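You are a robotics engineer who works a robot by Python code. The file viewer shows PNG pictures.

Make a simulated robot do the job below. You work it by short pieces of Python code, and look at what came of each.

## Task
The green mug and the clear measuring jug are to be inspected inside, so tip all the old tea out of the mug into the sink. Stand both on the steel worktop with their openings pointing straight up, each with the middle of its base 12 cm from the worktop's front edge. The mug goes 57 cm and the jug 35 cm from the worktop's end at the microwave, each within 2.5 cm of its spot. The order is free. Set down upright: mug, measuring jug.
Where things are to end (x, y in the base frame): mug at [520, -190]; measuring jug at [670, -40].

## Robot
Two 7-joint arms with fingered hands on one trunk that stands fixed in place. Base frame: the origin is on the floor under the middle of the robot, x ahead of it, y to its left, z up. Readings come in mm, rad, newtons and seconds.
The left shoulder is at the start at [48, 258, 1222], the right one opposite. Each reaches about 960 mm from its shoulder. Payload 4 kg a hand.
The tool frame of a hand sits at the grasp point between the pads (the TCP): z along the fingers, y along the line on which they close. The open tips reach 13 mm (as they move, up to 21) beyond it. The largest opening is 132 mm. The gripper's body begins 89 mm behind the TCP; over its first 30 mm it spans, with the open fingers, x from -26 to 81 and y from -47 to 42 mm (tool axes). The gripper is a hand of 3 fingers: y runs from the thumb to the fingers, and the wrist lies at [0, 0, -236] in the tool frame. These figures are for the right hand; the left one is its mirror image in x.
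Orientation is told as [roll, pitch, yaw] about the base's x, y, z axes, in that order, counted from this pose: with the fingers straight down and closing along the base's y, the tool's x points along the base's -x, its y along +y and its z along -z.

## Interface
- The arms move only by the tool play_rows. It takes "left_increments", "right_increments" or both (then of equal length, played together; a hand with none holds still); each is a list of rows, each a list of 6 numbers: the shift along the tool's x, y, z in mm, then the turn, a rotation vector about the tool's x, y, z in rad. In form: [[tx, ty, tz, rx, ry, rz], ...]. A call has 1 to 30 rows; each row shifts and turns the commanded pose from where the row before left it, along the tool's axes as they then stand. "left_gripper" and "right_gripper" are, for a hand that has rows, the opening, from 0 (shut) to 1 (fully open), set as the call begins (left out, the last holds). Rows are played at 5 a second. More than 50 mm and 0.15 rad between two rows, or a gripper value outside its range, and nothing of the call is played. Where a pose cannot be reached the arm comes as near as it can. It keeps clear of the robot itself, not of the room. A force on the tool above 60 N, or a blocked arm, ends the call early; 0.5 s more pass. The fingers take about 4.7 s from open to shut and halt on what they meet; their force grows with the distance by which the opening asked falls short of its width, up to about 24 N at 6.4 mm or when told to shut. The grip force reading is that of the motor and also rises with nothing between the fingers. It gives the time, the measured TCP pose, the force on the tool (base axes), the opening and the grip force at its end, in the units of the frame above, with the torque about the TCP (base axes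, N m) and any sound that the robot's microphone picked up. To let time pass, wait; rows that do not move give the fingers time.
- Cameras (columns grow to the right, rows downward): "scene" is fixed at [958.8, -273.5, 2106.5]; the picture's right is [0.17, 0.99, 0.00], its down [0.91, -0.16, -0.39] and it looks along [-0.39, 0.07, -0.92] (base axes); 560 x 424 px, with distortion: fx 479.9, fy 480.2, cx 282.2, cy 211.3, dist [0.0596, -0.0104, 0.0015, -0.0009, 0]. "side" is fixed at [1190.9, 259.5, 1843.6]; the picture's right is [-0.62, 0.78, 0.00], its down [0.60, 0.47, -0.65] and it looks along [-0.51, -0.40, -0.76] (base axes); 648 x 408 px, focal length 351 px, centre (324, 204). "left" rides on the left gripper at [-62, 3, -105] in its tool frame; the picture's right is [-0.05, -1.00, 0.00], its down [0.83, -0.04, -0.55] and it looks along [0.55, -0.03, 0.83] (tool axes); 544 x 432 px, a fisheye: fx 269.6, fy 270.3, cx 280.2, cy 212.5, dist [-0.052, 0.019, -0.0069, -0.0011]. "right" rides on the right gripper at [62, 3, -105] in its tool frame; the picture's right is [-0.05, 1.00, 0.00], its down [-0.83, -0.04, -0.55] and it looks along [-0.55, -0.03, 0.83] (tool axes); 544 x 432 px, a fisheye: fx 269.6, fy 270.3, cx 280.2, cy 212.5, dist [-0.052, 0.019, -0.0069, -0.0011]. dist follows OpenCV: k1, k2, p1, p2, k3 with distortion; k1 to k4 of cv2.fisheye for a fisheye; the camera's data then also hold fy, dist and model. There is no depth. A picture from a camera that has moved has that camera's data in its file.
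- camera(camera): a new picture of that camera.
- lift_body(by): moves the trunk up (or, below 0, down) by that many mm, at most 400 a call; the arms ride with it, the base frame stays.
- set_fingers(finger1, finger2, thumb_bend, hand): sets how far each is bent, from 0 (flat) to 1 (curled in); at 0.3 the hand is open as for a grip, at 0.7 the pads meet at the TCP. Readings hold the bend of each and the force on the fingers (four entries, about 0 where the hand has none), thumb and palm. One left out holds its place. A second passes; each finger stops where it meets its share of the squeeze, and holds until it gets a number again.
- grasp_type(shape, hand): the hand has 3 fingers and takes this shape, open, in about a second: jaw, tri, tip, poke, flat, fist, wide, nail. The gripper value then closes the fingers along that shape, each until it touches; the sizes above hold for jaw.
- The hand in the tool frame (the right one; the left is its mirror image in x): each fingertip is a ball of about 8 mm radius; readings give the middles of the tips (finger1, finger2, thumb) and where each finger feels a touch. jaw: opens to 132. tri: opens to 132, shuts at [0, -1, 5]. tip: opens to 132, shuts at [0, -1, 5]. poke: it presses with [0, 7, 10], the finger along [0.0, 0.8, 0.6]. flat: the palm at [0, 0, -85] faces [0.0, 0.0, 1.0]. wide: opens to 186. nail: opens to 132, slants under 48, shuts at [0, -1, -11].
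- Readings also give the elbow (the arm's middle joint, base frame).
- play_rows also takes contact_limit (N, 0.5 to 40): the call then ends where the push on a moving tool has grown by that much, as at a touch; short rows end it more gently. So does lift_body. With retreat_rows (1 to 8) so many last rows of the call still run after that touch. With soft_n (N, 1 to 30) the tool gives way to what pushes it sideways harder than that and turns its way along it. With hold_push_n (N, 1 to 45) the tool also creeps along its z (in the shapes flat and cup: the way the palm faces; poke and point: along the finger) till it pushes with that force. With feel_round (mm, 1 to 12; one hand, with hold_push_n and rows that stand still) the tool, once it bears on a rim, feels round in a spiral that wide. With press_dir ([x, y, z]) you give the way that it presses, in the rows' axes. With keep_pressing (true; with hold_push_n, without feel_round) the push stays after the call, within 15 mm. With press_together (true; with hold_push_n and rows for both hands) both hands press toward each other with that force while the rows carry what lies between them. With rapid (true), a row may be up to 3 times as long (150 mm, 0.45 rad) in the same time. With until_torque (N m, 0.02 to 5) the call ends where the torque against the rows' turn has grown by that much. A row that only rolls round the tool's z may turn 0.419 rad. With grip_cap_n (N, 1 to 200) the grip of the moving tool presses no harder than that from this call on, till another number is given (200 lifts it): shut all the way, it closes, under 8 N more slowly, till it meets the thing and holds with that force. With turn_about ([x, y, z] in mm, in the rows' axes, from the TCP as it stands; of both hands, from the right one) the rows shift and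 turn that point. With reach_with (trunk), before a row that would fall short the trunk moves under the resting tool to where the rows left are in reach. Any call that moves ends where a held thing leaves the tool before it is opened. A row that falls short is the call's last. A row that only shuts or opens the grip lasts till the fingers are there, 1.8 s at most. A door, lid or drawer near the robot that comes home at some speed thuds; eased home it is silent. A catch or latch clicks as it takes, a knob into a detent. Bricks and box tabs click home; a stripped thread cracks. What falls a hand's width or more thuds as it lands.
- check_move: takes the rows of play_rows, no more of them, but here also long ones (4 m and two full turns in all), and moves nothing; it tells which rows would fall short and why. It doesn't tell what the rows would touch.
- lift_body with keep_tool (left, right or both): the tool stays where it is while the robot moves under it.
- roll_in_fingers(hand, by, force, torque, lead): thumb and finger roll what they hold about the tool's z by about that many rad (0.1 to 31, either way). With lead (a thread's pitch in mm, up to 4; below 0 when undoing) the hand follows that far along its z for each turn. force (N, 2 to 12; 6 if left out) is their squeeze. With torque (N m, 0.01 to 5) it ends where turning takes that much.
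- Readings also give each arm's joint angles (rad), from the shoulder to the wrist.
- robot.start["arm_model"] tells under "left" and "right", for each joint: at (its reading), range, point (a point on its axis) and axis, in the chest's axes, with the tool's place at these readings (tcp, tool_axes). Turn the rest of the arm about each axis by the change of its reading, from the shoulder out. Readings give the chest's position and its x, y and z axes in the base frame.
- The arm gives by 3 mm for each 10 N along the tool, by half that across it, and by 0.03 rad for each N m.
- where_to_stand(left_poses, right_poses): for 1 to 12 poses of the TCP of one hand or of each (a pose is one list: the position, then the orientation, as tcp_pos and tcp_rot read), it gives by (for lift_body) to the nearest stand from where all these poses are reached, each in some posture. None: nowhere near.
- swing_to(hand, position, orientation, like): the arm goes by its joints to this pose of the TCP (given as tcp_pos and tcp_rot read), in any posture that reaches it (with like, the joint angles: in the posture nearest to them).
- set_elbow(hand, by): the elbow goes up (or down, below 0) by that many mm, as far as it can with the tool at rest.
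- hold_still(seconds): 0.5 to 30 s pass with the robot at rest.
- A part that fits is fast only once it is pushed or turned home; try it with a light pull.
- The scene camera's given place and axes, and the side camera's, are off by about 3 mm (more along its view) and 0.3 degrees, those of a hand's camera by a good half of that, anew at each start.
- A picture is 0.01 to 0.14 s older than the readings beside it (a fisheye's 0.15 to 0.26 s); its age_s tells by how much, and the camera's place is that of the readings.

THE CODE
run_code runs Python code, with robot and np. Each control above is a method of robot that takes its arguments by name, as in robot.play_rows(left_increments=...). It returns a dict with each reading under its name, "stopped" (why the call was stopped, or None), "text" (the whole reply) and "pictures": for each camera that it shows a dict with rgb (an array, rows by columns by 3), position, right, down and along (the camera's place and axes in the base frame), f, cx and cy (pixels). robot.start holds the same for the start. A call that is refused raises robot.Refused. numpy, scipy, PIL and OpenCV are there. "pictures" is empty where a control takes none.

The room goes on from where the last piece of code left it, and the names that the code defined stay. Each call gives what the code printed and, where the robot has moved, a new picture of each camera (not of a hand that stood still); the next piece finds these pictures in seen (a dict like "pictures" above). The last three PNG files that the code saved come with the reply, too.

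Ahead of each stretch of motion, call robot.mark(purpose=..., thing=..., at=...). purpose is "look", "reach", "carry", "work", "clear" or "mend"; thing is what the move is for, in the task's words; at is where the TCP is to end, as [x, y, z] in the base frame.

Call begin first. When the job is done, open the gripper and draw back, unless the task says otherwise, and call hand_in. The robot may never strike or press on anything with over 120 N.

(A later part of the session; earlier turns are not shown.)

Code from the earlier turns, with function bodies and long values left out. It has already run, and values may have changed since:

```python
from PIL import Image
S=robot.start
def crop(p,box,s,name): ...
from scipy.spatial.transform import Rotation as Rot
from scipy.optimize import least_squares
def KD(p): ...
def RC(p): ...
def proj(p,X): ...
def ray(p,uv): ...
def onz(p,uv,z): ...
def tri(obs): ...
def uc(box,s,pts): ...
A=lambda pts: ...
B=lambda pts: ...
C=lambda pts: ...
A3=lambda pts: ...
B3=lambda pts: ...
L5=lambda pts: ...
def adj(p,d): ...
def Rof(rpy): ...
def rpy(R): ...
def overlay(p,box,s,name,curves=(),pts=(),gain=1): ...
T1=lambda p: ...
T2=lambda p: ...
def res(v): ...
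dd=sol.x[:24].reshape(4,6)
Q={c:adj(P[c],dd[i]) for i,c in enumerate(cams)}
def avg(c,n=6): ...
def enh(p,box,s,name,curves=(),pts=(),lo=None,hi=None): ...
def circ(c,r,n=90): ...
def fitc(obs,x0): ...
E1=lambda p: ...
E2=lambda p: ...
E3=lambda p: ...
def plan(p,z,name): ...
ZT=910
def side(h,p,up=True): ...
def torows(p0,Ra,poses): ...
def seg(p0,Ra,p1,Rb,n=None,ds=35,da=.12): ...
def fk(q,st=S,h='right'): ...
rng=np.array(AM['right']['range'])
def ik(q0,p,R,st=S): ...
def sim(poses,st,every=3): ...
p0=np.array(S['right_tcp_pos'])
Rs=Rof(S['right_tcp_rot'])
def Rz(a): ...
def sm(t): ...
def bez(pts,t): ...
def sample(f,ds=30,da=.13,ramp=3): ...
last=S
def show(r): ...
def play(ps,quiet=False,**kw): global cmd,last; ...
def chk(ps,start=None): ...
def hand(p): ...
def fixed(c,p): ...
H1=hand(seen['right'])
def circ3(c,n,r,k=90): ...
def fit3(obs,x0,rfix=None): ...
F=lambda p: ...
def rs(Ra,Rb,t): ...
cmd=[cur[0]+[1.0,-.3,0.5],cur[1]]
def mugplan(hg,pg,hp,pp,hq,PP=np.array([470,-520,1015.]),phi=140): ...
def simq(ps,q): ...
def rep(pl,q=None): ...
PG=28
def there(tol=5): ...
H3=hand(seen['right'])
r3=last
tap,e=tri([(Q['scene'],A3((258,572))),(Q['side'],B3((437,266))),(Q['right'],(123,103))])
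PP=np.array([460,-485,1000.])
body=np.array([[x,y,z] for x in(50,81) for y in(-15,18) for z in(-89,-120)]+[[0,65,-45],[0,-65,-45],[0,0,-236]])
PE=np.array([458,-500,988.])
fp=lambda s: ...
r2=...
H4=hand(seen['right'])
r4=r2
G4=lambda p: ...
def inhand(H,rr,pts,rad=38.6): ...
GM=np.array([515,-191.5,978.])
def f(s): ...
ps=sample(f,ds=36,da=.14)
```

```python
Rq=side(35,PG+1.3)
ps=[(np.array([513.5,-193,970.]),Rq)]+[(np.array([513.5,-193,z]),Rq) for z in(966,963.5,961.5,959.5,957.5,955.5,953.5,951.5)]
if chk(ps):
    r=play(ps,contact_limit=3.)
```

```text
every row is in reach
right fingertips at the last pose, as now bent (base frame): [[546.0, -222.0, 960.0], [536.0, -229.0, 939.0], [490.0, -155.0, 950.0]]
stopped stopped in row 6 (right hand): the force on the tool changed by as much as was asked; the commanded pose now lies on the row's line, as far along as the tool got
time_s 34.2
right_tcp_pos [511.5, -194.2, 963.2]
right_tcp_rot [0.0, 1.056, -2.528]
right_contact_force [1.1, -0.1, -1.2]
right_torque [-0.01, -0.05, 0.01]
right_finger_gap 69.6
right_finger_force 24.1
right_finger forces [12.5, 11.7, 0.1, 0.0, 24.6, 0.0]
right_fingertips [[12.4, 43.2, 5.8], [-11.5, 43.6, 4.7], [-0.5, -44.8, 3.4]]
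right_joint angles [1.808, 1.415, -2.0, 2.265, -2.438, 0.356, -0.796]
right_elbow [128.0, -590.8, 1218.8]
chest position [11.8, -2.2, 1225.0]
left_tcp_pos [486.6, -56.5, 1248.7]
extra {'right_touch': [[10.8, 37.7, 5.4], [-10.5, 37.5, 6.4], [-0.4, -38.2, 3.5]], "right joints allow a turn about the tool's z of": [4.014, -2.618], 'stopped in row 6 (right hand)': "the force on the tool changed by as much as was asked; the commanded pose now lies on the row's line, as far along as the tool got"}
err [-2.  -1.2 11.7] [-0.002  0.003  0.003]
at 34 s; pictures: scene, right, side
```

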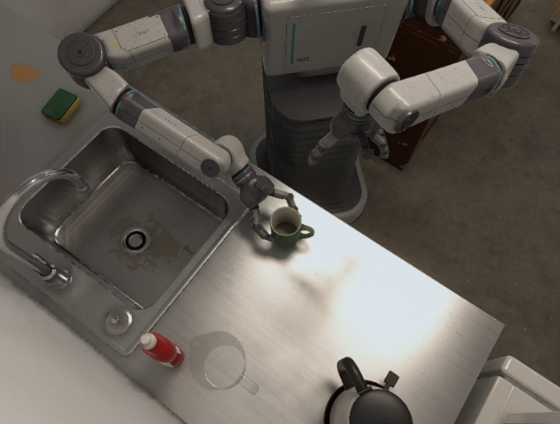

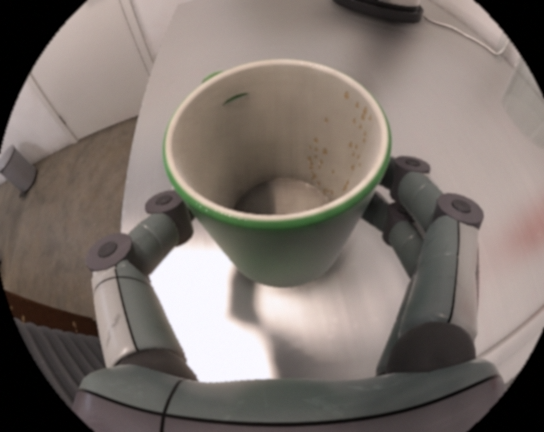

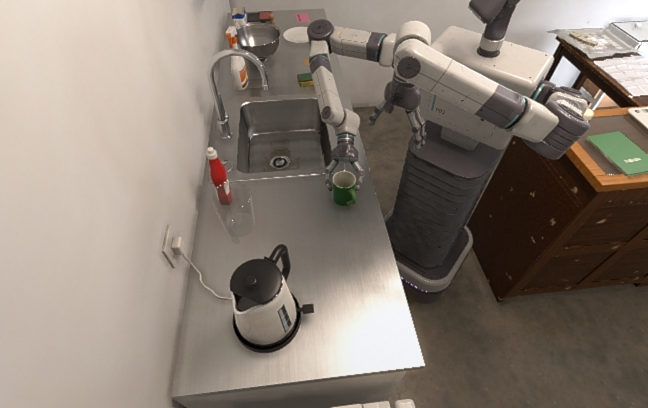

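```python
J=np.array([821,-387.])
jc=[circ([*J,912],50),circ([*J,1056],61.5),circ([*J,984],55.7)]
enh(H3,(240,0,500,120),5,'a.png',curves=jc,lo=40,hi=220)
enh(Q['scene'],(130,315,280,410),8,'b.png',curves=jc[:2],lo=20,hi=190)
enh(Q['right'],(240,225,390,345),7,'c.png',curves=jc[:2],lo=80,hi=220)
print('bottle base',onz(H1,F([(838,412),(900,455),(1000,487),(1070,488),(1090,465)]),ZT), onz(Q['right'],C([(90,600),(140,563),(200,582),(245,620)]),ZT),onz(Q['scene'],A([(320,680),(305,718),(275,738)]),ZT))
q0=np.array(last['right_joint angles'])
def family(p,R):
    out=[]
    for ez in(950,1000,1050,1100,1150,1200,1250,1300):
        best=None
        for qi in([1.0,1.0,-1.2,1.5,-2.3,.6,-.6],[1.9,1.2,-2,1.8,-2.4,.5,-.7],[.4,.7,-.8,1.8,-2,.8,-.6]):
            def r(q):
                a,b,pt,_=fk(q,last);return np.r_[a-p,Rot.from_matrix(b.T@R).as_rotvec()*300,(pt[3,2]-ez)*.3]
            s=least_squares(r,qi,bounds=(rng[:,0],rng[:,1]))
            if s.cost<.5 and s.x[5]>0: best=s.x;break
        if best is not None:
            _,_,pt,ax=fk(best,last);print('  ',ez,np.round(best,2),'elb',np.round(pt[3]),'fa',np.round(pt[5]-65*ax[5]),'wr',np.round(pt[5]))
for pit,z in[(20,985),(45,1015)]:
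    print('grasp',pit);family(np.array([*J,z]),side(-8,pit))
    for h in(10,25):print('place',pit,h);family(np.array([669,-37,z]),side(h,pit))
```

```text
bottle base [[ 791.043 -482.214  910.   ]
 [ 764.736 -495.221  910.   ]
 [ 749.837 -520.98   910.   ]
 [ 753.375 -543.578  910.   ]
 [ 769.566 -555.696  910.   ]] [[ 759.663 -551.01   910.   ]
 [ 740.289 -527.456  910.   ]
 [ 751.955 -502.488  910.   ]
 [ 774.488 -483.889  910.   ]] [[ 779.35  -480.188  910.   ]
 [ 795.346 -488.461  910.   ]
 [ 801.894 -503.008  910.   ]]
grasp 20
   1000 [ 0.72  0.57 -0.24  1.37 -2.86  0.69 -1.21] elb [ 237. -434. 1000.] fa [ 600. -417. 1087.] wr [ 601. -356. 1066.]
   1050 [ 0.86  0.75 -0.57  1.37 -2.83  0.67 -0.91] elb [ 244. -478. 1050.] fa [ 607. -409. 1103.] wr [ 601. -356. 1066.]
   1100 [ 1.07  0.87 -0.92  1.37 -2.82  0.64 -0.66] elb [ 254. -501. 1100.] fa [ 613. -398. 1114.] wr [ 601. -356. 1066.]
   1150 [ 1.33  0.92 -1.3   1.36 -2.81  0.62 -0.41] elb [ 266. -509. 1150.] fa [ 618. -385. 1122.] wr [ 601. -356. 1066.]
   1200 [ 1.61  0.9  -1.71  1.37 -2.82  0.6  -0.16] elb [ 281. -505. 1200.] fa [ 621. -369. 1126.] wr [ 601. -356. 1066.]
   1250 [ 1.86  0.82 -2.09  1.37 -2.83  0.58  0.12] elb [ 298. -487. 1250.] fa [ 624. -351. 1126.] wr [ 601. -356. 1066.]
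   1300 [ 2.05  0.66 -2.45  1.37 -2.86  0.57  0.46] elb [ 319. -449. 1300.] fa [ 625. -330. 1121.] wr [ 601. -356. 1066.]
place 20 10
   1300 [ 1.98  0.38 -2.15  1.85 -2.84  1.06  0.41] elb [ 363. -359. 1300.] fa [ 466.  -47. 1122.] wr [ 450.  -76. 1066.]
place 20 25
   950 [ 0.57  0.42 -0.53  1.85 -2.79  0.81 -1.29] elb [ 212. -383.  950.] fa [ 500. -185. 1083.] wr [ 468. -131. 1066.]
   1000 [ 0.76  0.59 -0.76  1.86 -2.81  0.78 -1.01] elb [ 244. -428. 1000.] fa [ 502. -176. 1098.] wr [ 468. -131. 1066.]
   1050 [ 0.97  0.68 -1.    1.86 -2.83  0.76 -0.77] elb [ 269. -452. 1050.] fa [ 501. -165. 1110.] wr [ 468. -131. 1066.]
   1100 [ 1.18  0.73 -1.25  1.87 -2.86  0.75 -0.55] elb [ 291. -463. 1100.] fa [ 499. -154. 1118.] wr [ 468. -131. 1066.]
grasp 45
   1050 [ 0.99  0.46 -0.17  1.17 -2.75  1.24 -1.47] elb [ 304. -403. 1050.] fa [ 651. -428. 1187.] wr [ 655. -364. 1182.]
   1100 [ 1.14  0.66 -0.59  1.12 -2.47  1.13 -1.28] elb [ 300. -453. 1100.] fa [ 660. -427. 1195.] wr [ 655. -364. 1182.]
   1150 [ 1.34  0.77 -1.    1.09 -2.24  1.01 -1.15] elb [ 299. -476. 1150.] fa [ 666. -425. 1201.] wr [ 655. -364. 1182.]
   1200 [ 1.58  0.82 -1.44  1.07 -2.02  0.88 -1.06] elb [ 301. -484. 1200.] fa [ 670. -423. 1205.] wr [ 655. -364. 1182.]
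   1250 [ 1.83  0.79 -1.89  1.06 -1.78  0.73 -0.99] elb [ 306. -478. 1250.] fa [ 673. -421. 1207.] wr [ 655. -364. 1182.]
   1300 [ 2.05  0.69 -2.34  1.06 -1.47  0.56 -0.98] elb [ 313. -457. 1300.] fa [ 673. -421. 1208.] wr [ 655. -364. 1182.]
place 45 10
   1000 [ 0.88  0.25 -0.58  1.74 -2.84  1.53 -1.1 ] elb [ 298. -325. 1000.] fa [ 535. -119. 1203.] wr [ 504.  -66. 1182.]
   1050 [ 1.06  0.39 -0.8   1.71 -2.66  1.45 -0.91] elb [ 321. -368. 1050.] fa [ 541. -112. 1210.] wr [ 504.  -66. 1182.]
   1100 [ 1.23  0.49 -1.02  1.69 -2.52  1.37 -0.76] elb [ 336. -392. 1100.] fa [ 545. -105. 1215.] wr [ 504.  -66. 1182.]
   1150 [ 1.42  0.54 -1.24  1.67 -2.4   1.28 -0.64] elb [ 346. -405. 1150.] fa [ 547.  -98. 1219.] wr [ 504.  -66. 1182.]
   1200 [ 1.6   0.55 -1.47  1.66 -2.29  1.18 -0.53] elb [ 352. -409. 1200.] fa [ 549.  -92. 1222.] wr [ 504.  -66. 1182.]
   1250 [ 1.79  0.53 -1.7   1.64 -2.18  1.07 -0.43] elb [ 355. -403. 1250.] fa [ 550.  -86. 1224.] wr [ 504.  -66. 1182.]
   1300 [ 1.97  0.48 -1.92  1.63 -2.08  0.95 -0.34] elb [ 353. -388. 1300.] fa [ 551.  -80. 1226.] wr [ 504.  -66. 1182.]
place 45 25
   950 [ 0.69  0.02 -0.24  1.75 -2.86  1.52 -1.65] elb [ 257. -258.  953.] fa [ 541. -168. 1178.] wr [ 517. -108. 1182.]
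   1000 [ 0.86  0.31 -0.53  1.71 -2.6   1.41 -1.37] elb [ 291. -347. 1000.] fa [ 553. -161. 1191.] wr [ 518. -108. 1182.]
   1050 [ 1.03  0.47 -0.77  1.68 -2.44  1.3  -1.2 ] elb [ 310. -392. 1050.] fa [ 558. -155. 1199.] wr [ 518. -108. 1182.]
   1100 [ 1.21  0.57 -1.    1.67 -2.32  1.19 -1.07] elb [ 323. -418. 1100.] fa [ 562. -150. 1204.] wr [ 518. -108. 1182.]
   1150 [ 1.4   0.62 -1.24  1.65 -2.21  1.08 -0.96] elb [ 332. -432. 1150.] fa [ 564. -145. 1208.] wr [ 517. -108. 1182.]
   1200 [ 1.6   0.64 -1.49  1.64 -2.11  0.96 -0.86] elb [ 337. -436. 1200.] fa [ 565. -140. 1212.] wr [ 517. -108. 1182.]
   1250 [ 1.8   0.62 -1.73  1.63 -2.02  0.84 -0.78] elb [ 340. -430. 1250.] fa [ 566. -135. 1215.] wr [ 517. -108. 1182.]
   1300 [ 1.99  0.56 -1.97  1.63 -1.92  0.71 -0.69] elb [ 340. -415. 1300.] fa [ 567. -130. 1218.] wr [ 517. -108. 1182.]
at 34 s; pictures: a.png, b.png, c.png
```

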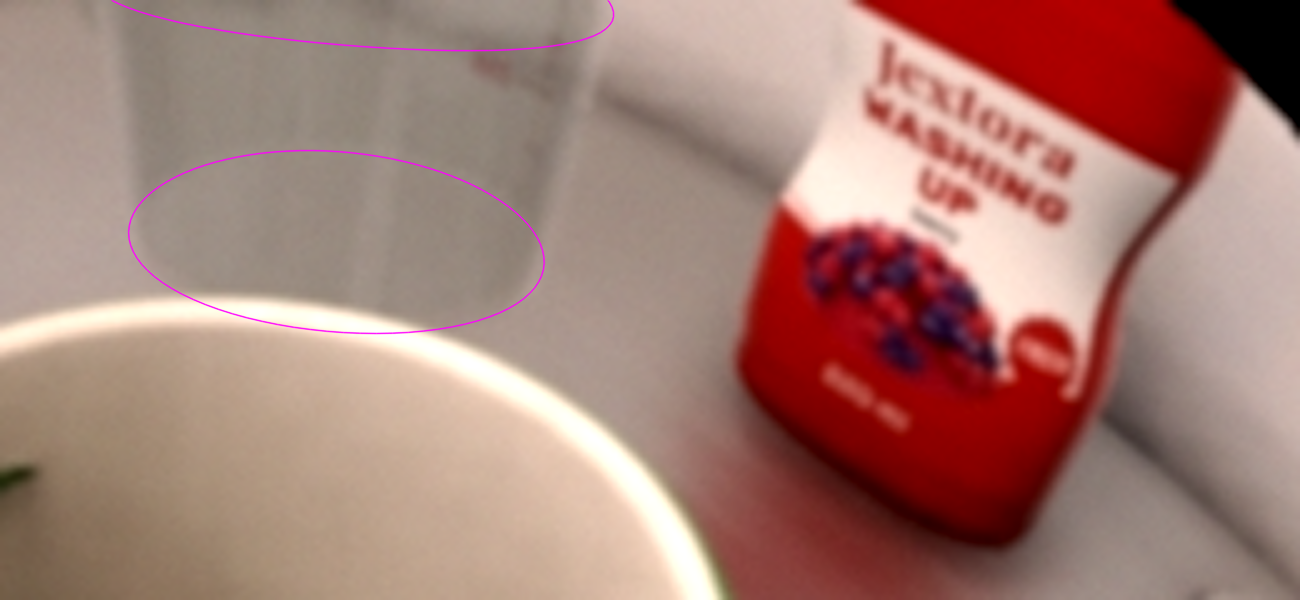

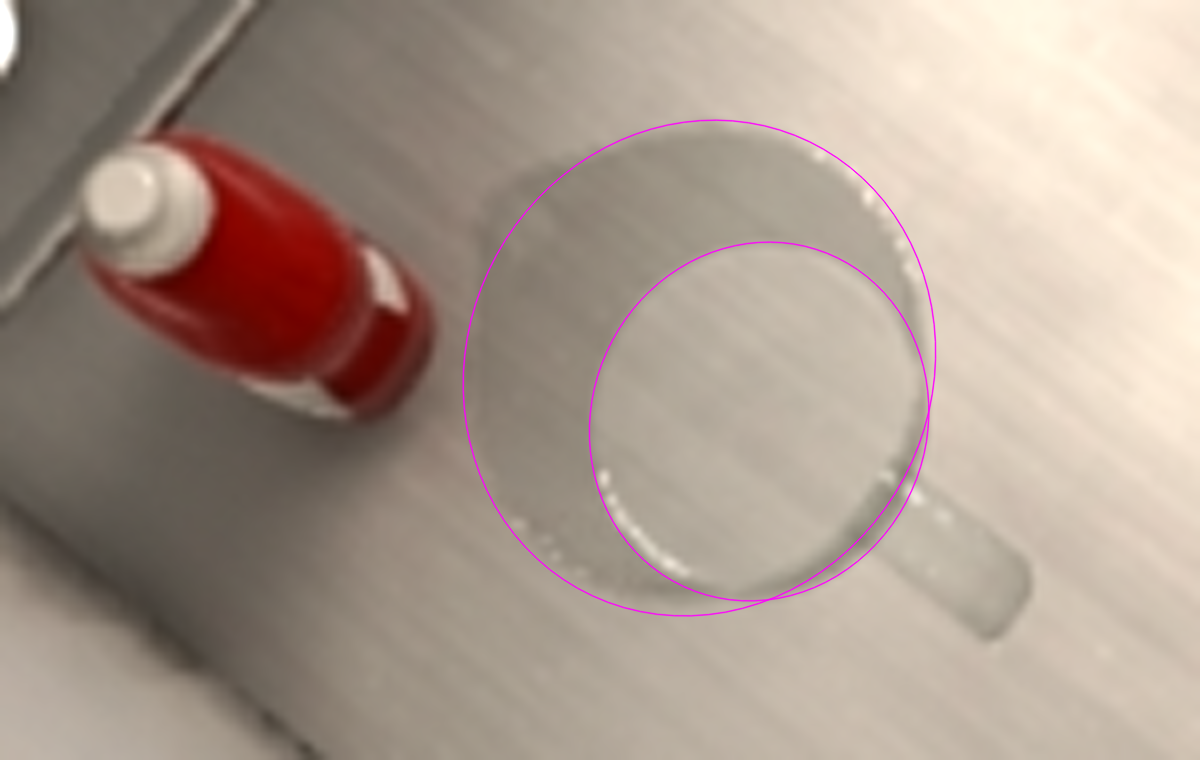

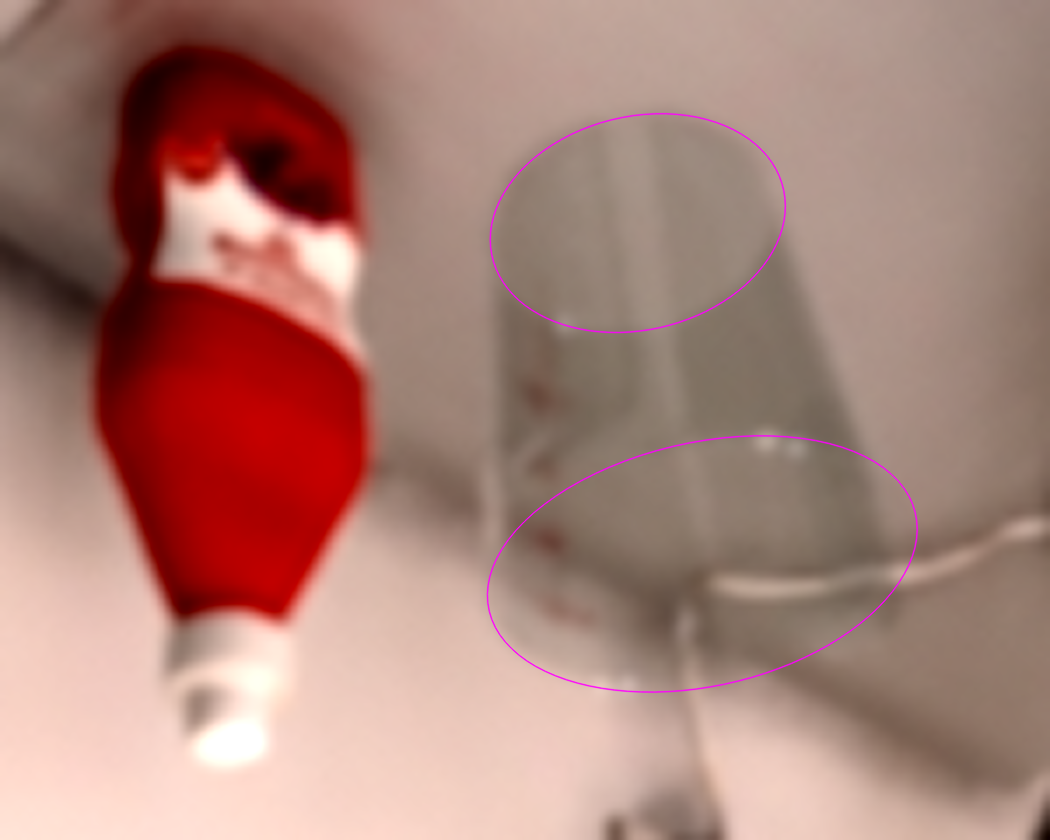

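```python
def tooluv(uv,x):
    p=Q['right'];o=Rs.T@(p['position']-p0);d=Rs.T@ray(p,uv)[0];return o+d*(x-o[0])/d[0]
print('finger joints',tooluv((462,208),22),tooluv((447,168),21),tooluv((425,158),12),'thumb',tooluv((113,248),11),tooluv((124,204),10),tooluv((141,192),0),'palm edge',tooluv((280,380),22),tooluv((280,380),26))
J=np.array([820.5,-387.5]);HJ=-12;PJ=30;ZJ=992
fw=lambda h:np.array([np.cos(np.radians(h)),np.sin(np.radians(h)),0])
GJ=np.array([*J,ZJ])-6*fw(HJ);RJ=side(HJ,PJ);preJ=GJ-fw(HJ)*92+[0,0,32]
c0=list(cmd)
def f(s):
    t=sm((s-.25)/.75)
    return bez([c0[0],c0[0]+[-12,-8,85],c0[0]+[-20,-14,150],preJ-fw(HJ)*90+[0,0,45],preJ],s),rs(c0[1],RJ,t)
toJ=sample(f,ds=36)
print(np.round([p for p,R in toJ]).T)
mugc=np.array([516,-191]);tp=np.array([[12,74,5],[-12,74,5],[0,-75,4]])
def dmug(X): return np.hypot(np.maximum(0,np.linalg.norm(X[:,:2]-mugc,axis=1)-39),np.maximum(0,X[:,2]-1007))
print('tips to mug',np.round([dmug(p+tp@R.T).min()-8 for p,R in toJ]))
HQ=22;TJ=np.array([669,-37,ZJ])-6*fw(HQ)
pl={'toJ':toJ,'in':seg(preJ,RJ,GJ,RJ,5),'carry':sample(lambda s:(bez([GJ,GJ+[0,0,50],GJ+[-60,60,50],TJ+[0,0,65],TJ+[0,0,10]],s),side(HJ+(HQ-HJ)*sm((s-.15)/.8),PJ)),ds=35)}
pl['out']=seg(TJ,side(HQ,PJ),TJ-fw(HQ)*95+[0,0,90],side(HQ,PJ+8),4)
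rep(pl);chk(sum(pl.values(),[]))
L0=np.array(S['left_tcp_pos']);RL=Rof(S['left_tcp_rot']);L1=np.array([470,150,1250.])
n=len(toJ);lrows=torows(L0,RL,[(L0+(L1-L0)*sm((i+1)/n),RL) for i in range(n)])
print(robot.check_move(left_increments=lrows,right_increments=torows(*cmd,toJ))['text'])
```

```text
finger joints [ 22.     55.477 -52.551] [ 21.     68.472 -22.329] [12.    75.907  9.071] thumb [ 11.    -55.809 -51.355] [ 10.    -68.212 -20.788] [  0.    -76.926   8.334] palm edge [ 22.      1.258 -94.059] [ 26.      1.477 -95.517]
[[ 510.  508.  507.  513.  531.  550.  572.  596.  622.  649.  676.  702.  718.  725.]
 [-195. -197. -202. -216. -236. -255. -274. -294. -314. -332. -348. -360. -365. -367.]
 [ 971.  989. 1019. 1048. 1066. 1072. 1073. 1070. 1064. 1056. 1046. 1035. 1027. 1024.]]
tips to mug [ 27.  27.  26.  35.  49.  55.  56.  65.  88. 119. 151. 180. 197. 204.]
toJ 14 end [ 1.87  1.07 -1.86  1.72 -2.5   0.87 -0.27] margin [0.96 1.02 0.55 0.24 0.36 1.09 1.71] minq6 0.35 dq 0.21 err 0.2 elb [ 235. -541. 1247.] fa [ 551. -348. 1196.]
in 5 end [ 1.77  0.85 -1.86  1.3  -2.42  0.67 -0.37] margin [1.12 1.26 0.7  0.87 0.37 1.17 2.64] minq6 0.67 dq 0.09 err 0.0 elb [ 293. -494. 1234.] fa [ 639. -373. 1163.]
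carry 15 end [ 1.78  0.67 -1.8   1.83 -2.55  0.79 -0.28] margin [1.09 1.07 0.7  0.68 0.31 1.21 2.61] minq6 0.68 dq 0.09 err 0.0 elb [ 333. -443. 1241.] fa [ 509. -121. 1174.]
out 4 end [ 2.    0.86 -1.77  2.08 -2.15  0.95 -0.47] margin [0.97 1.11 0.76 0.43 0.39 1.05 2.53] minq6 0.83 dq 0.11 err 0.0 elb [ 283. -494. 1291.] fa [ 447. -159. 1273.]
every row is in reach
right fingertips at the last pose, as now bent (base frame): [[603.0, -109.0, 1087.0], [589.0, -115.0, 1068.0], [562.0, -32.0, 1078.0]]
every row is in reach
left fingertips at the last pose, as now bent (base frame): [[481.0, 225.0, 1247.0], [457.0, 225.0, 1247.0], [469.0, 76.0, 1248.0]]
right fingertips at the last pose, as now bent (base frame): [[728.0, -409.0, 1031.0], [716.0, -407.0, 1011.0], [739.0, -323.0, 1021.0]]
at 34 s; pictures: scene, side
```

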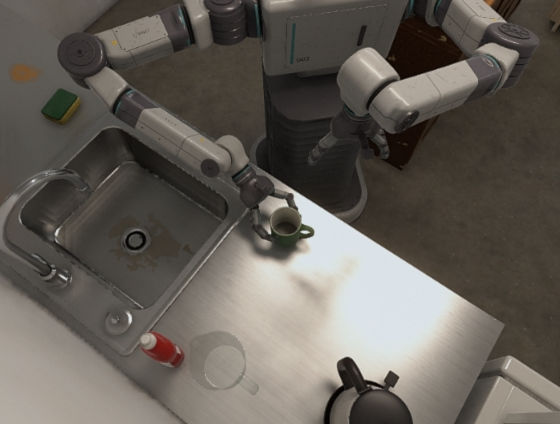

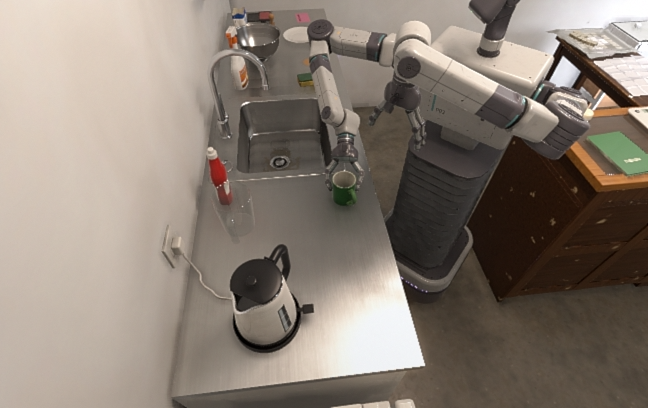

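```python
HJ=-12;PJ=28;ZJ=977;DJ=11
GJ=np.array([*J,ZJ])-DJ*fw(HJ);RJ=side(HJ,PJ);preJ=GJ-fw(HJ)*85+[0,0,25]
def f(s):
    t=sm((s-.25)/.75)
    return bez([c0[0],c0[0]+[-12,-8,90],c0[0]+[-20,-14,155],preJ-fw(HJ)*85+[0,0,45],preJ],s),rs(c0[1],RJ,t)
toJ=sample(f,ds=36);rep({'toJ':toJ,'in':seg(preJ,RJ,GJ,RJ,5)})
print('tips to mug',np.round([dmug(p+tp@R.T).min()-8 for p,R in toJ]))
n=len(toJ);lrows=torows(L0,RL,[(L0+(L1-L0)*sm((i+1)/n),RL) for i in range(n)])
if chk(toJ+seg(preJ,RJ,GJ,RJ,5)):
    robot.mark(purpose='clear',thing='green mug',at=toJ[3][0].tolist())
    r=play([tuple(cmd)],quiet=True,right_gripper=.72);print(r['right_finger_gap'],r['right_finger forces'],r['stopped'])
    if r['right_finger_gap']>86:
        robot.mark(purpose='reach',thing='measuring jug',at=GJ.tolist())
        r=play(toJ,right_gripper=.95,left_increments=lrows)
```

```text
toJ 14 end [ 1.81  1.06 -1.86  1.72 -2.62  0.86 -0.18] margin [0.97 1.02 0.55 0.24 0.24 1.11 1.71] minq6 0.35 dq 0.23 err 0.2 elb [ 239. -539. 1237.] fa [ 549. -342. 1169.]
in 5 end [ 1.74  0.86 -1.86  1.34 -2.55  0.67 -0.25] margin [1.17 1.26 0.7  0.86 0.25 1.18 2.75] minq6 0.67 dq 0.09 err 0.0 elb [ 291. -496. 1226.] fa [ 631. -364. 1143.]
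tips to mug [ 27.  27.  27.  36.  47.  50.  48.  58.  84. 116. 150. 180. 198. 205.]
every row is in reach
right fingertips at the last pose, as now bent (base frame): [[813.0, -427.0, 985.0], [802.0, -425.0, 964.0], [824.0, -341.0, 975.0]]
93.4 [0.0, 0.0, 0.1, 0.0, 0.1, 0.1] None
stopped None
time_s 39.7
right_tcp_pos [728.1, -364.0, 1002.8]
right_tcp_rot [0.001, 1.084, 2.941]
right_contact_force [0.3, -0.4, 0.9]
right_torque [0.0, -0.01, -0.01]
right_finger_gap 124.6
right_finger_force 0.0
right_finger forces [0.1, 0.1, 0.0, 0.0, 0.1, 0.1]
right_fingertips [[12.1, 70.7, 5.0], [-11.4, 71.1, 4.6], [-0.2, -71.4, 4.0]]
right_joint angles [1.841, 1.061, -1.892, 1.742, -2.621, 0.86, -0.168]
right_elbow [238.9, -539.3, 1244.6]
chest position [12.2, -1.0, 1226.3]
left_tcp_pos [468.2, 151.1, 1250.9]
extra {"left joints allow a turn about the tool's z of": [2.269, -4.014], "right joints allow a turn about the tool's z of": [3.491, -3.316]}
err [1.502 3.54  0.8  ] [-0.001 -0.002  0.008]
at 40 s; pictures: scene, right, left, side
```

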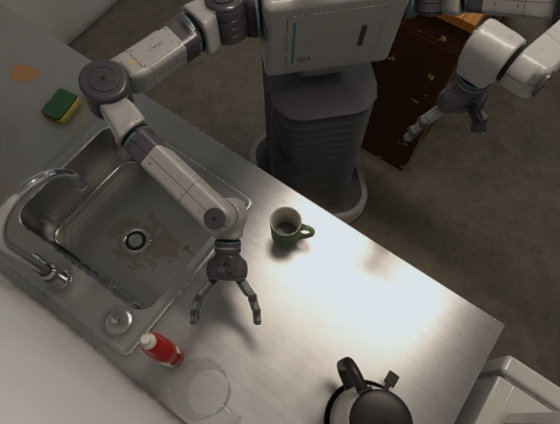

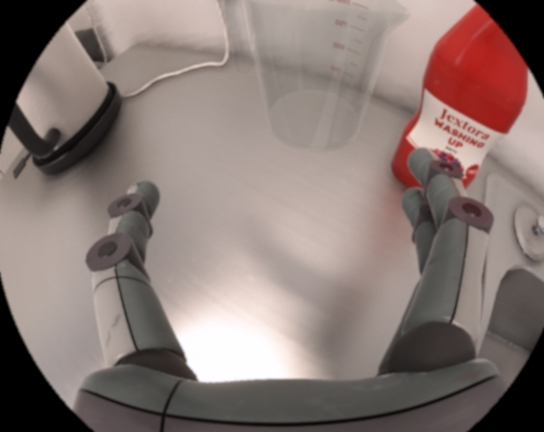

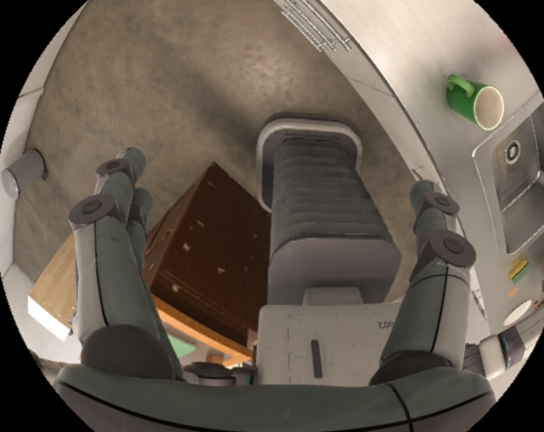

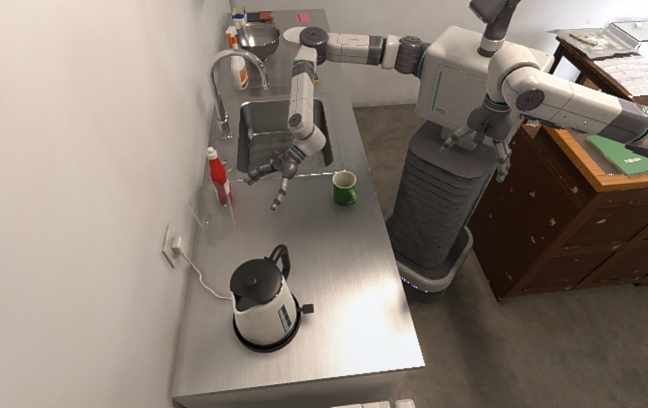

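```python
print(r['text'])
H5=hand(avg('right',4));S5=fixed('scene',avg('scene',4));D5=fixed('side',avg('side',4))
enh(H5,(190,0,544,220),4,'a.png',curves=jc[:1],lo=60,hi=220)
enh(S5,(130,320,270,424),8,'b.png',curves=jc[:1],lo=30,hi=170)
enh(D5,(170,140,270,260),9,'c.png',lo=50,hi=170)
```

```text
time_s: 39.7
left_tcp_pos: [468.2, 151.1, 1250.9]
left_tcp_rot: [0.001, 0.003, 0.0]
left_contact_force: [0.3, -0.4, 0.2]
left_torque: [-0.02, 0.0, 0.01]
left_finger_gap: 131.7
left_finger_force: 0.0
left_shape: jaw
left_bend: [0.3, 0.3, 0.3]
left_finger forces: [0.0, 0.1, 0.1, 0.0, 0.1, 0.0]
left_fingertips: [[-12.0, 73.7, 4.9], [11.6, 74.1, 5.1], [-0.1, -75.7, 4.0]]
left_joint angles: [2.25, 0.712, -1.634, 1.592, -1.127, 1.864, -0.639]
left_elbow: [281.6, 456.9, 1371.0]
right_tcp_pos: [728.1, -364.0, 1002.8]
right_tcp_rot: [0.001, 1.084, 2.941]
right_contact_force: [0.3, -0.4, 0.9]
right_torque: [0.0, -0.01, -0.01]
right_finger_gap: 124.6
right_finger_force: 0.0
right_shape: jaw
right_bend: [0.32, 0.32, 0.32]
right_finger forces: [0.1, 0.1, 0.0, 0.0, 0.1, 0.1]
right_fingertips: [[12.1, 70.7, 5.0], [-11.4, 71.1, 4.6], [-0.2, -71.4, 4.0]]
right_joint angles: [1.841, 1.061, -1.892, 1.742, -2.621, 0.86, -0.168]
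right_elbow: [238.9, -539.3, 1244.6]
left joints allow a turn about the tool's z of: [2.269, -4.014]
right joints allow a turn about the tool's z of: [3.491, -3.316]
trunk travel left (down, up): [-253.0, 209.0]
chest position: [12.2, -1.0, 1226.3]
chest axes: [[0.9932, 0.0001, -0.1161], [0.0, 1.0, 0.0006], [0.1161, -0.0006, 0.9932]]
at 40 s; pictures: a.png, b.png, c.png
```

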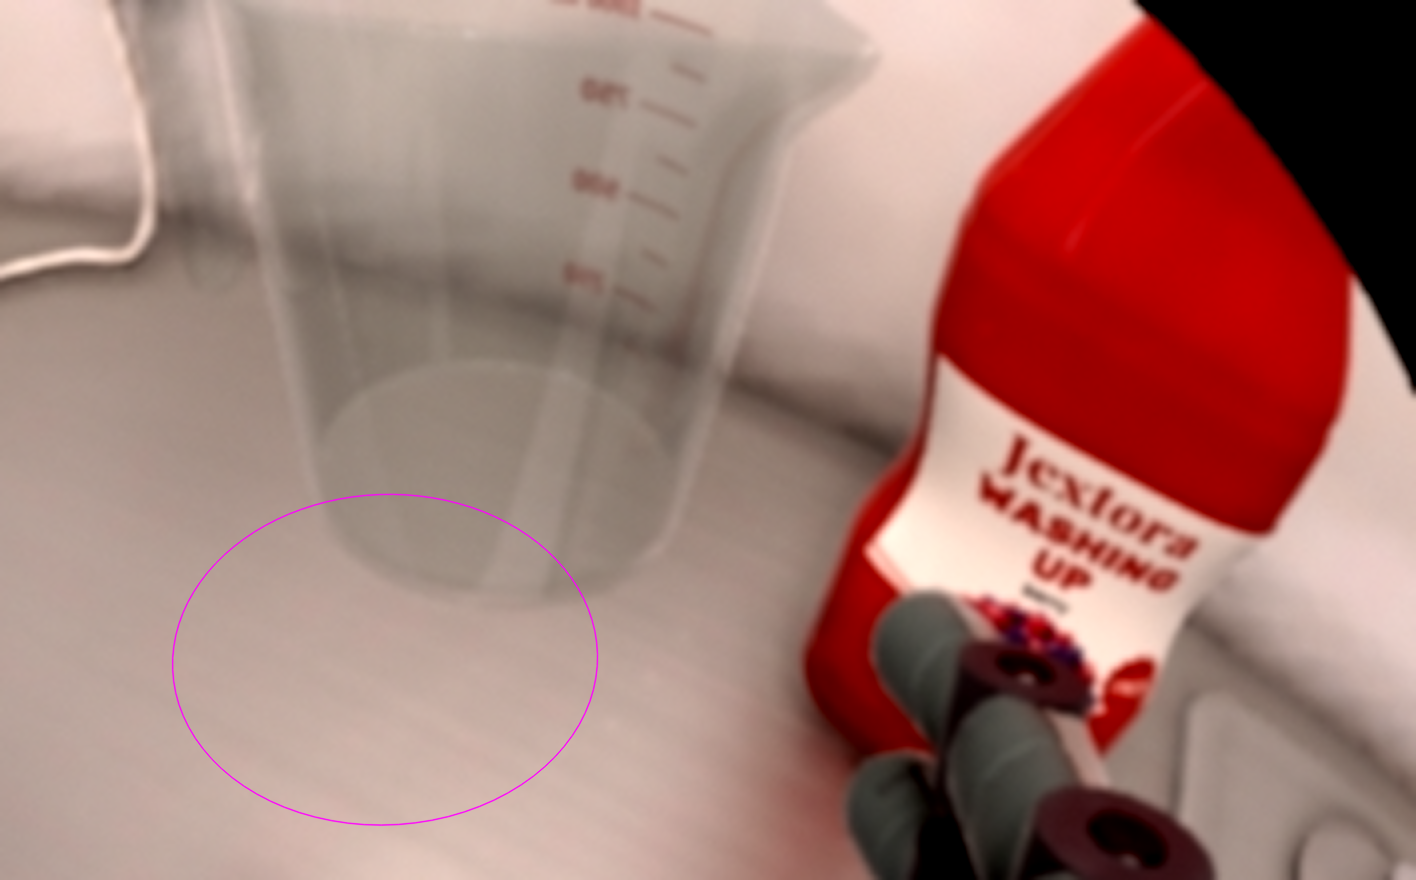

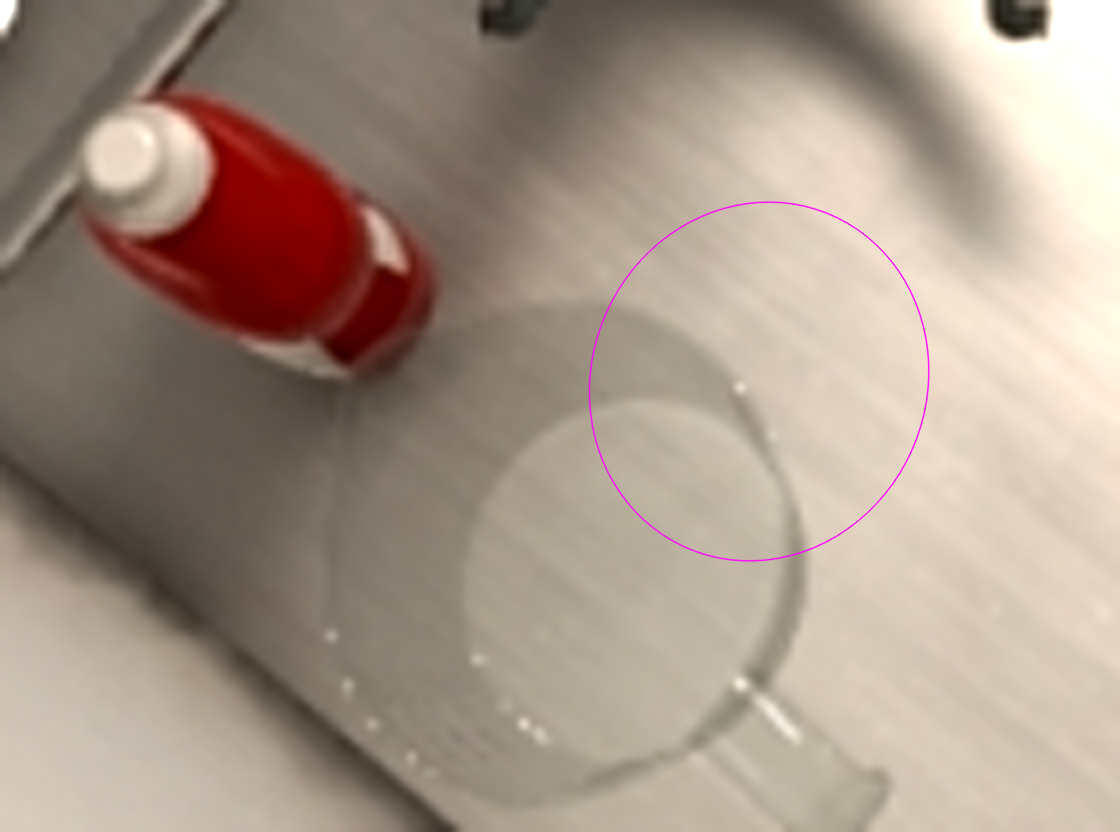

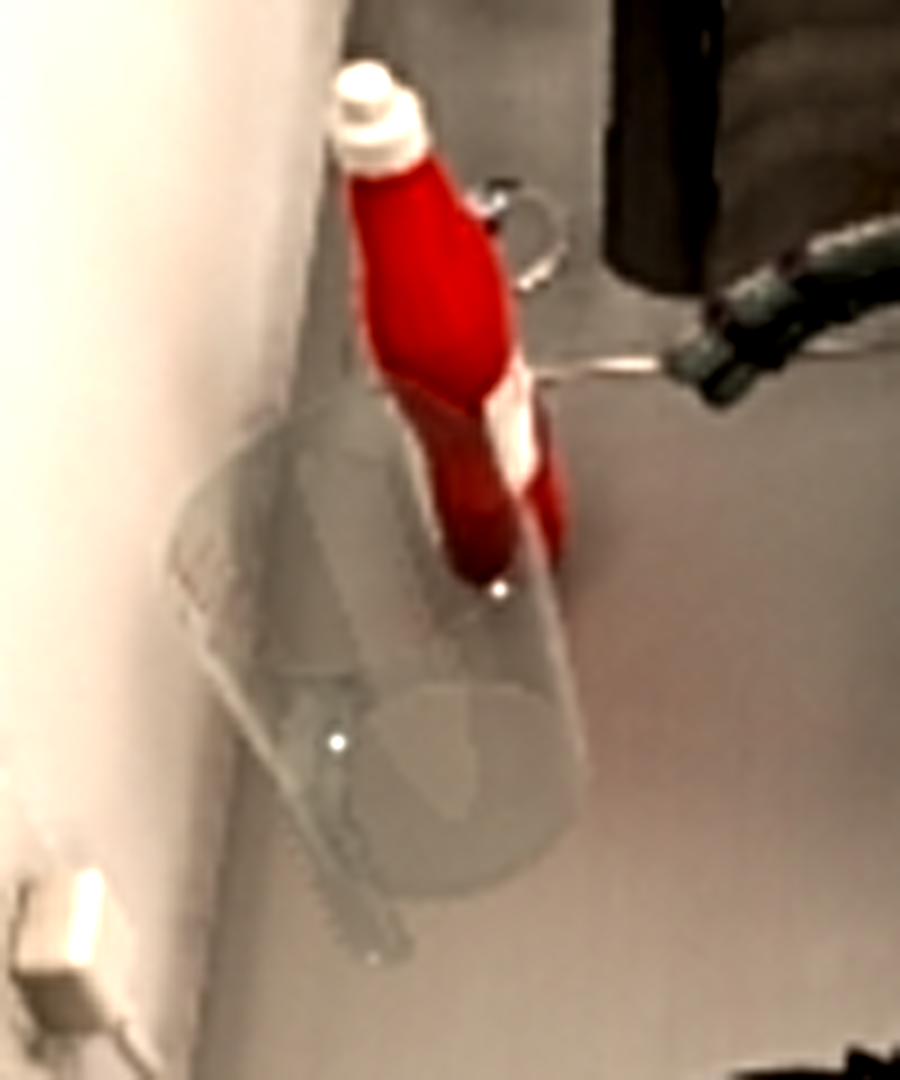

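```python
U1=lambda p:uc((190,0),4,p);U2=lambda p:uc((130,320),8,p);U3=lambda p:uc((170,140),9,p)
jb2=fitc([(H5,U1([(315,470),(340,410),(410,370),(490,358),(590,378),(660,430),(682,490),(660,550),(590,595),(500,605),(400,585),(335,540)])),
(S5,U2([(462,590),(505,465),(640,397),(745,440),(805,570),(700,745),(530,735)])),
(D5,U3([(450,682),(550,705),(588,780),(545,860),(440,898),(350,860)]))],[880,-430,911,49]);print(jb2)
jr2=fitc([(S5,U2([(570,297),(660,320),(742,387),(790,540),(750,680),(650,775),(530,807),(410,760),(345,685),(325,560)])),
(D5,U3([(168,560),(195,490),(280,420),(500,590),(400,660),(300,675),(205,640)])),(H5,U1([(300,18),(470,35),(620,42)]))],[880,-430,1056,58]);print(jr2)
print('spout',tri([(H5,U1((880,52))),(S5,U2((350,365)))]), onz(S5,U2([(350,365)]),1055))
print('handle',onz(S5,U2([(850,812),(735,712)]),1020),onz(D5,U3([(380,962)]),960))
w=np.r_[onz(S5,U2([(0,455),(200,612),(450,828)]),ZT),onz(H5,U1([(0,192),(250,235),(730,380),(880,440)]),ZT)];print('wall',w,w[:,0]-w[:,1])
# bottle edge rays seen by the hand camera, where they pass x=790
for uv in[(805,665),(860,515),(915,440),(935,330),(975,195),(1140,20)]:
    d=ray(H5,U1(uv))[0];o=H5['position'];print(o+d*(795-o[0])/d[0],np.degrees(np.arctan2(d[1],d[0])))
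print('mug',tri([(S5,(286,221)),(D5,(344,179)),(adj(seen['left'],dd[3]),(489,107))]))
```

```text
(array([ 869.752, -428.861,  915.088,   49.717]), np.float64(2.150345409288148))
(array([ 870.174, -427.095, 1056.748,   59.188]), np.float64(1.1358053828587156))
spout (array([ 816.652, -477.211, 1057.384]), [array([-0.2,  0. ]), array([-0., -0.])]) [[ 816.413 -477.557 1055.   ]]
handle [[ 942.049 -365.264 1020.   ]
 [ 913.854 -391.843 1020.   ]] [[ 947.667 -355.321  960.   ]]
wall [[ 804.193 -607.436  910.   ]
 [ 856.836 -552.38   910.   ]
 [ 925.216 -486.025  910.   ]
 [1135.525 -286.619  910.   ]
 [1032.268 -387.163  910.   ]
 [ 902.446 -518.467  910.   ]
 [ 868.764 -556.634  910.   ]] [1411.629 1409.216 1411.241 1422.143 1419.431 1420.913 1425.398]
[ 795.    -489.116  905.027] -45.496980411372576
[ 795.    -486.664  958.698] -44.96793058880572
[ 795.    -493.847  980.092] -46.4903415579973
[ 795.    -488.334 1008.907] -45.32919751599825
[ 795.    -487.378 1039.677] -45.12300743168489
[ 795.    -515.654 1083.701] -50.636838892205894
mug (array([ 515.699, -188.815, 1005.314]), [array([-0.1,  0. ]), array([0.2, 0.2]), array([0.4, 0.2])])
at 40 s; pictures: none, as the robot has not moved
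```

```python
print(fitc([(H5,U1([(315,470),(340,410),(410,370),(490,358),(590,378),(660,430),(682,490),(660,550),(590,595),(500,605),(400,585),(335,540)])),(S5,U2([(462,590),(505,465),(640,397),(745,440),(805,570),(700,745),(530,735)]))],[880,-430,911,49]))
cmd=[toJ[-1][0]+[1.7,2.5,.5],toJ[-1][1]]
J=np.array([871.,-428.5]);HJ=-27;PJ=28
GJ=np.array([*J,ZJ])-DJ*fw(HJ);RJ=side(HJ,PJ);c0=list(cmd);lf=fw(HJ+90)
fin=lambda s:(bez([c0[0],GJ-75*fw(HJ)+18*lf+[0,0,10],GJ-28*fw(HJ)+6*lf+[0,0,4],GJ],s),side(-12+(HJ+12)*sm(s/.55),PJ))
def chain(x,sg,tip=71):
    k=np.array([[x,sg*25,-95],[x,sg*(54.5-(71-tip)*.3),-52],[x,sg*(66-(71-tip)*.65),-21.5],[x,sg*tip,5]]);rr=[11,12,10,8.5]
    t=np.linspace(0,3,19);return np.c_[np.array([np.interp(t,range(4),k[:,i]) for i in range(3)]).T,np.interp(t,range(4),rr)]
def clear(p,R,tip=71):
    sp=np.r_[chain(12,1,tip),chain(-12,1,tip),chain(0,-1,tip)];X=p+sp[:,:3]@R.T;rr=sp[:,3]
    def dseg(a,b):
        a=np.array(a,float);b=np.array(b,float);t=np.clip((X[:,:2]-a)@(b-a)/((b-a)@(b-a)),0,1);return np.linalg.norm(X[:,:2]-a-t[:,None]*(b-a),axis=1)
    return np.round([(np.linalg.norm(X[:,:2]-J,axis=1)-(49.5+(X[:,2]-912)*.065)-rr).min(),(dseg((763,-531),(783,-501))-21-rr).min(),(dseg(J,J+90*fw(42)[:2])-11-rr).min(),((1411-X[:,0]+X[:,1])/1.414-rr).min()])
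for s in np.linspace(0,1,11):print(round(s,1),np.round(fin(s)[0]),clear(*fin(s)))
print('closed',clear(GJ,RJ,62))
HQ=20;TJ=np.array([669,-37,ZJ])-DJ*fw(HQ)
pl={'in':sample(fin,ds=20,da=.08,ramp=2.5),'carry':sample(lambda s:(bez([GJ,GJ+[0,10,45],GJ+[-30,100,45],TJ+[0,0,65],TJ+[0,0,10]],s),side(HJ+(HQ-HJ)*sm((s-.25)/.7),PJ)),ds=35)}
rep(pl);chk(pl['in']+pl['carry'])
jc=[circ([*J,912],49.5),circ([*J,1056],59)]
enh(H5,(190,0,544,220),4,'a.png',curves=jc,lo=60,hi=220)
```

```text
(array([ 869.077, -429.572,  916.174,   49.689]), np.float64(1.1470657334115935))
0.0 [ 728. -365. 1002.] [ 83.  58. 128. 169.]
0.1 [ 749. -368.  998.] [ 64.  44. 109. 153.]
0.2 [ 768. -373.  994.] [ 50.  33.  95. 140.]
0.3 [ 786. -378.  991.] [ 39.  25.  83. 128.]
0.4 [ 801. -384.  988.] [ 30.  19.  74. 117.]
0.5 [ 814. -391.  985.] [ 22.  14.  66. 105.]
0.6 [ 826. -398.  983.] [14. 11. 55. 92.]
0.7 [ 837. -404.  981.] [ 9. 10. 43. 80.]
0.8 [ 846. -411.  980.] [ 7. 10. 31. 69.]
0.9 [ 854. -418.  978.] [ 6.  9. 21. 58.]
1.0 [ 861. -424.  977.] [ 4.  9. 12. 49.]
closed [-2. 14.  9. 52.]
in 10 end [ 1.68  0.64 -1.82  0.97 -2.5   0.78 -0.21] margin [1.14 1.04 0.67 0.82 0.25 1.07 2.79] minq6 0.78 dq 0.11 err 0.0 elb [ 338. -436. 1216.] fa [ 696. -354. 1144.]
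carry 16 end [ 1.76  0.65 -1.83  1.87 -2.69  0.84 -0.14] margin [1.14 1.05 0.73 0.64 0.18 1.02 2.78] minq6 0.79 dq 0.11 err 0.0 elb [ 336. -439. 1238.] fa [ 494. -110. 1155.]
every row is in reach
right fingertips at the last pose, as now bent (base frame): [[691.0, -105.0, 994.0], [681.0, -109.0, 973.0], [635.0, 27.0, 983.0]]
at 40 s; pictures: scene, side, a.png
```

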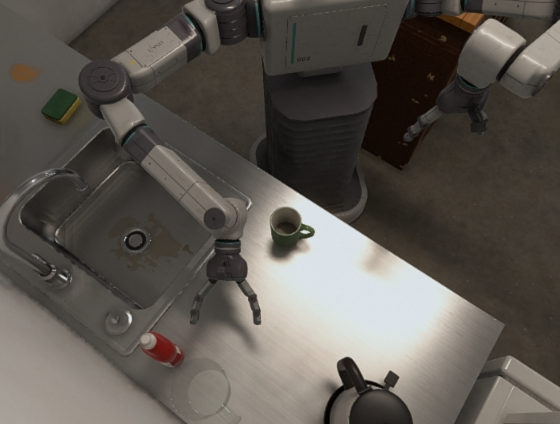

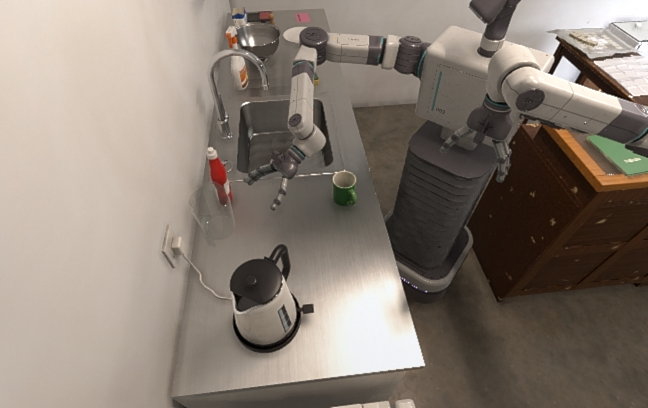

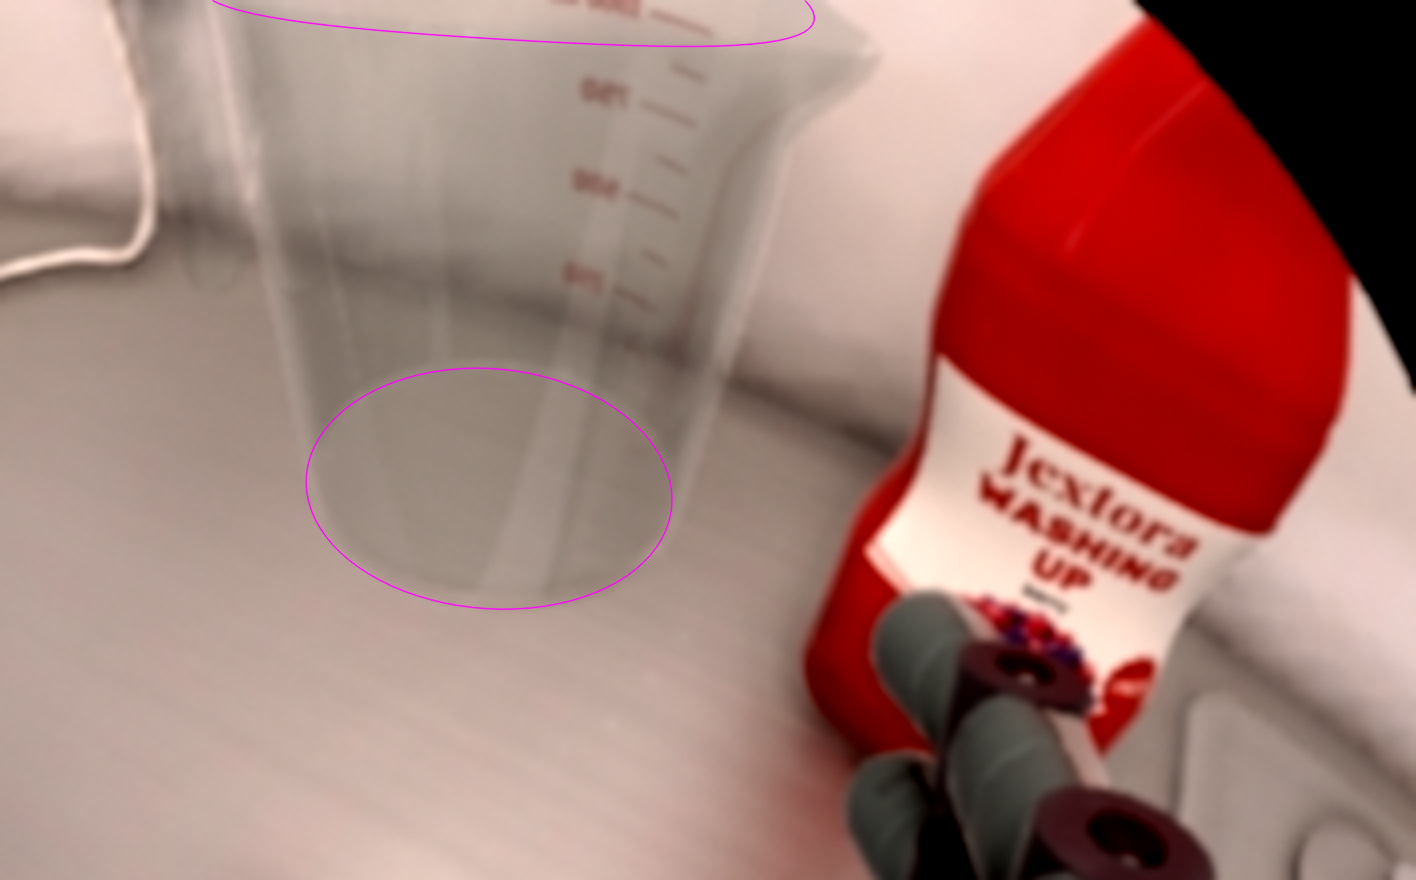

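```python
J=np.array([871.,-429.3]);HJ=-28;lf=fw(HJ+90);ZJ=975
GJ=np.array([*J,ZJ])-DJ*fw(HJ);RJ=side(HJ,PJ)
ps=sample(fin,ds=19,da=.07,ramp=2.5)
print(np.min([clear(*p) for p in ps],0))
if chk(ps):
    robot.mark(purpose='reach',thing='measuring jug',at=GJ.tolist())
    r=play(ps)
    H6=hand(avg('right',2));S6=fixed('scene',avg('scene',2));jc=[circ([*J,912],49.5),circ([*J,1056],59)]
    enh(H6,(0,0,544,432),2,'a.png',curves=jc,lo=40,hi=220);enh(S6,(130,290,280,424),7,'b.png',curves=jc,lo=10,hi=170)
```

```text
[ 5.  9. 11. 50.]
every row is in reach
right fingertips at the last pose, as now bent (base frame): [[837.0, -492.0, 983.0], [827.0, -486.0, 962.0], [898.0, -362.0, 972.0]]
stopped None
time_s 42.7
right_tcp_pos [863.0, -423.2, 974.7]
right_tcp_rot [0.01, 1.084, 2.669]
right_contact_force [0.6, -0.5, -0.1]
right_torque [0.0, 0.0, 0.02]
right_finger_gap 124.6
right_finger_force 0.0
right_finger forces [0.0, 0.0, 0.1, 0.0, 0.0, 0.0]
right_fingertips [[12.1, 70.7, 5.0], [-11.4, 71.1, 4.6], [-0.2, -71.4, 4.0]]
right_joint angles [1.691, 0.648, -1.822, 0.99, -2.52, 0.808, -0.192]
right_elbow [336.1, -439.3, 1218.1]
chest position [12.4, -1.1, 1225.8]
left_tcp_pos [468.3, 151.5, 1251.0]
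extra {"right joints allow a turn about the tool's z of": [3.491, -2.967]}
err [ 1.712  0.936 -0.3  ] [-0.005  0.     0.007]
at 43 s; pictures: scene, right, side, a.png, b.png
```

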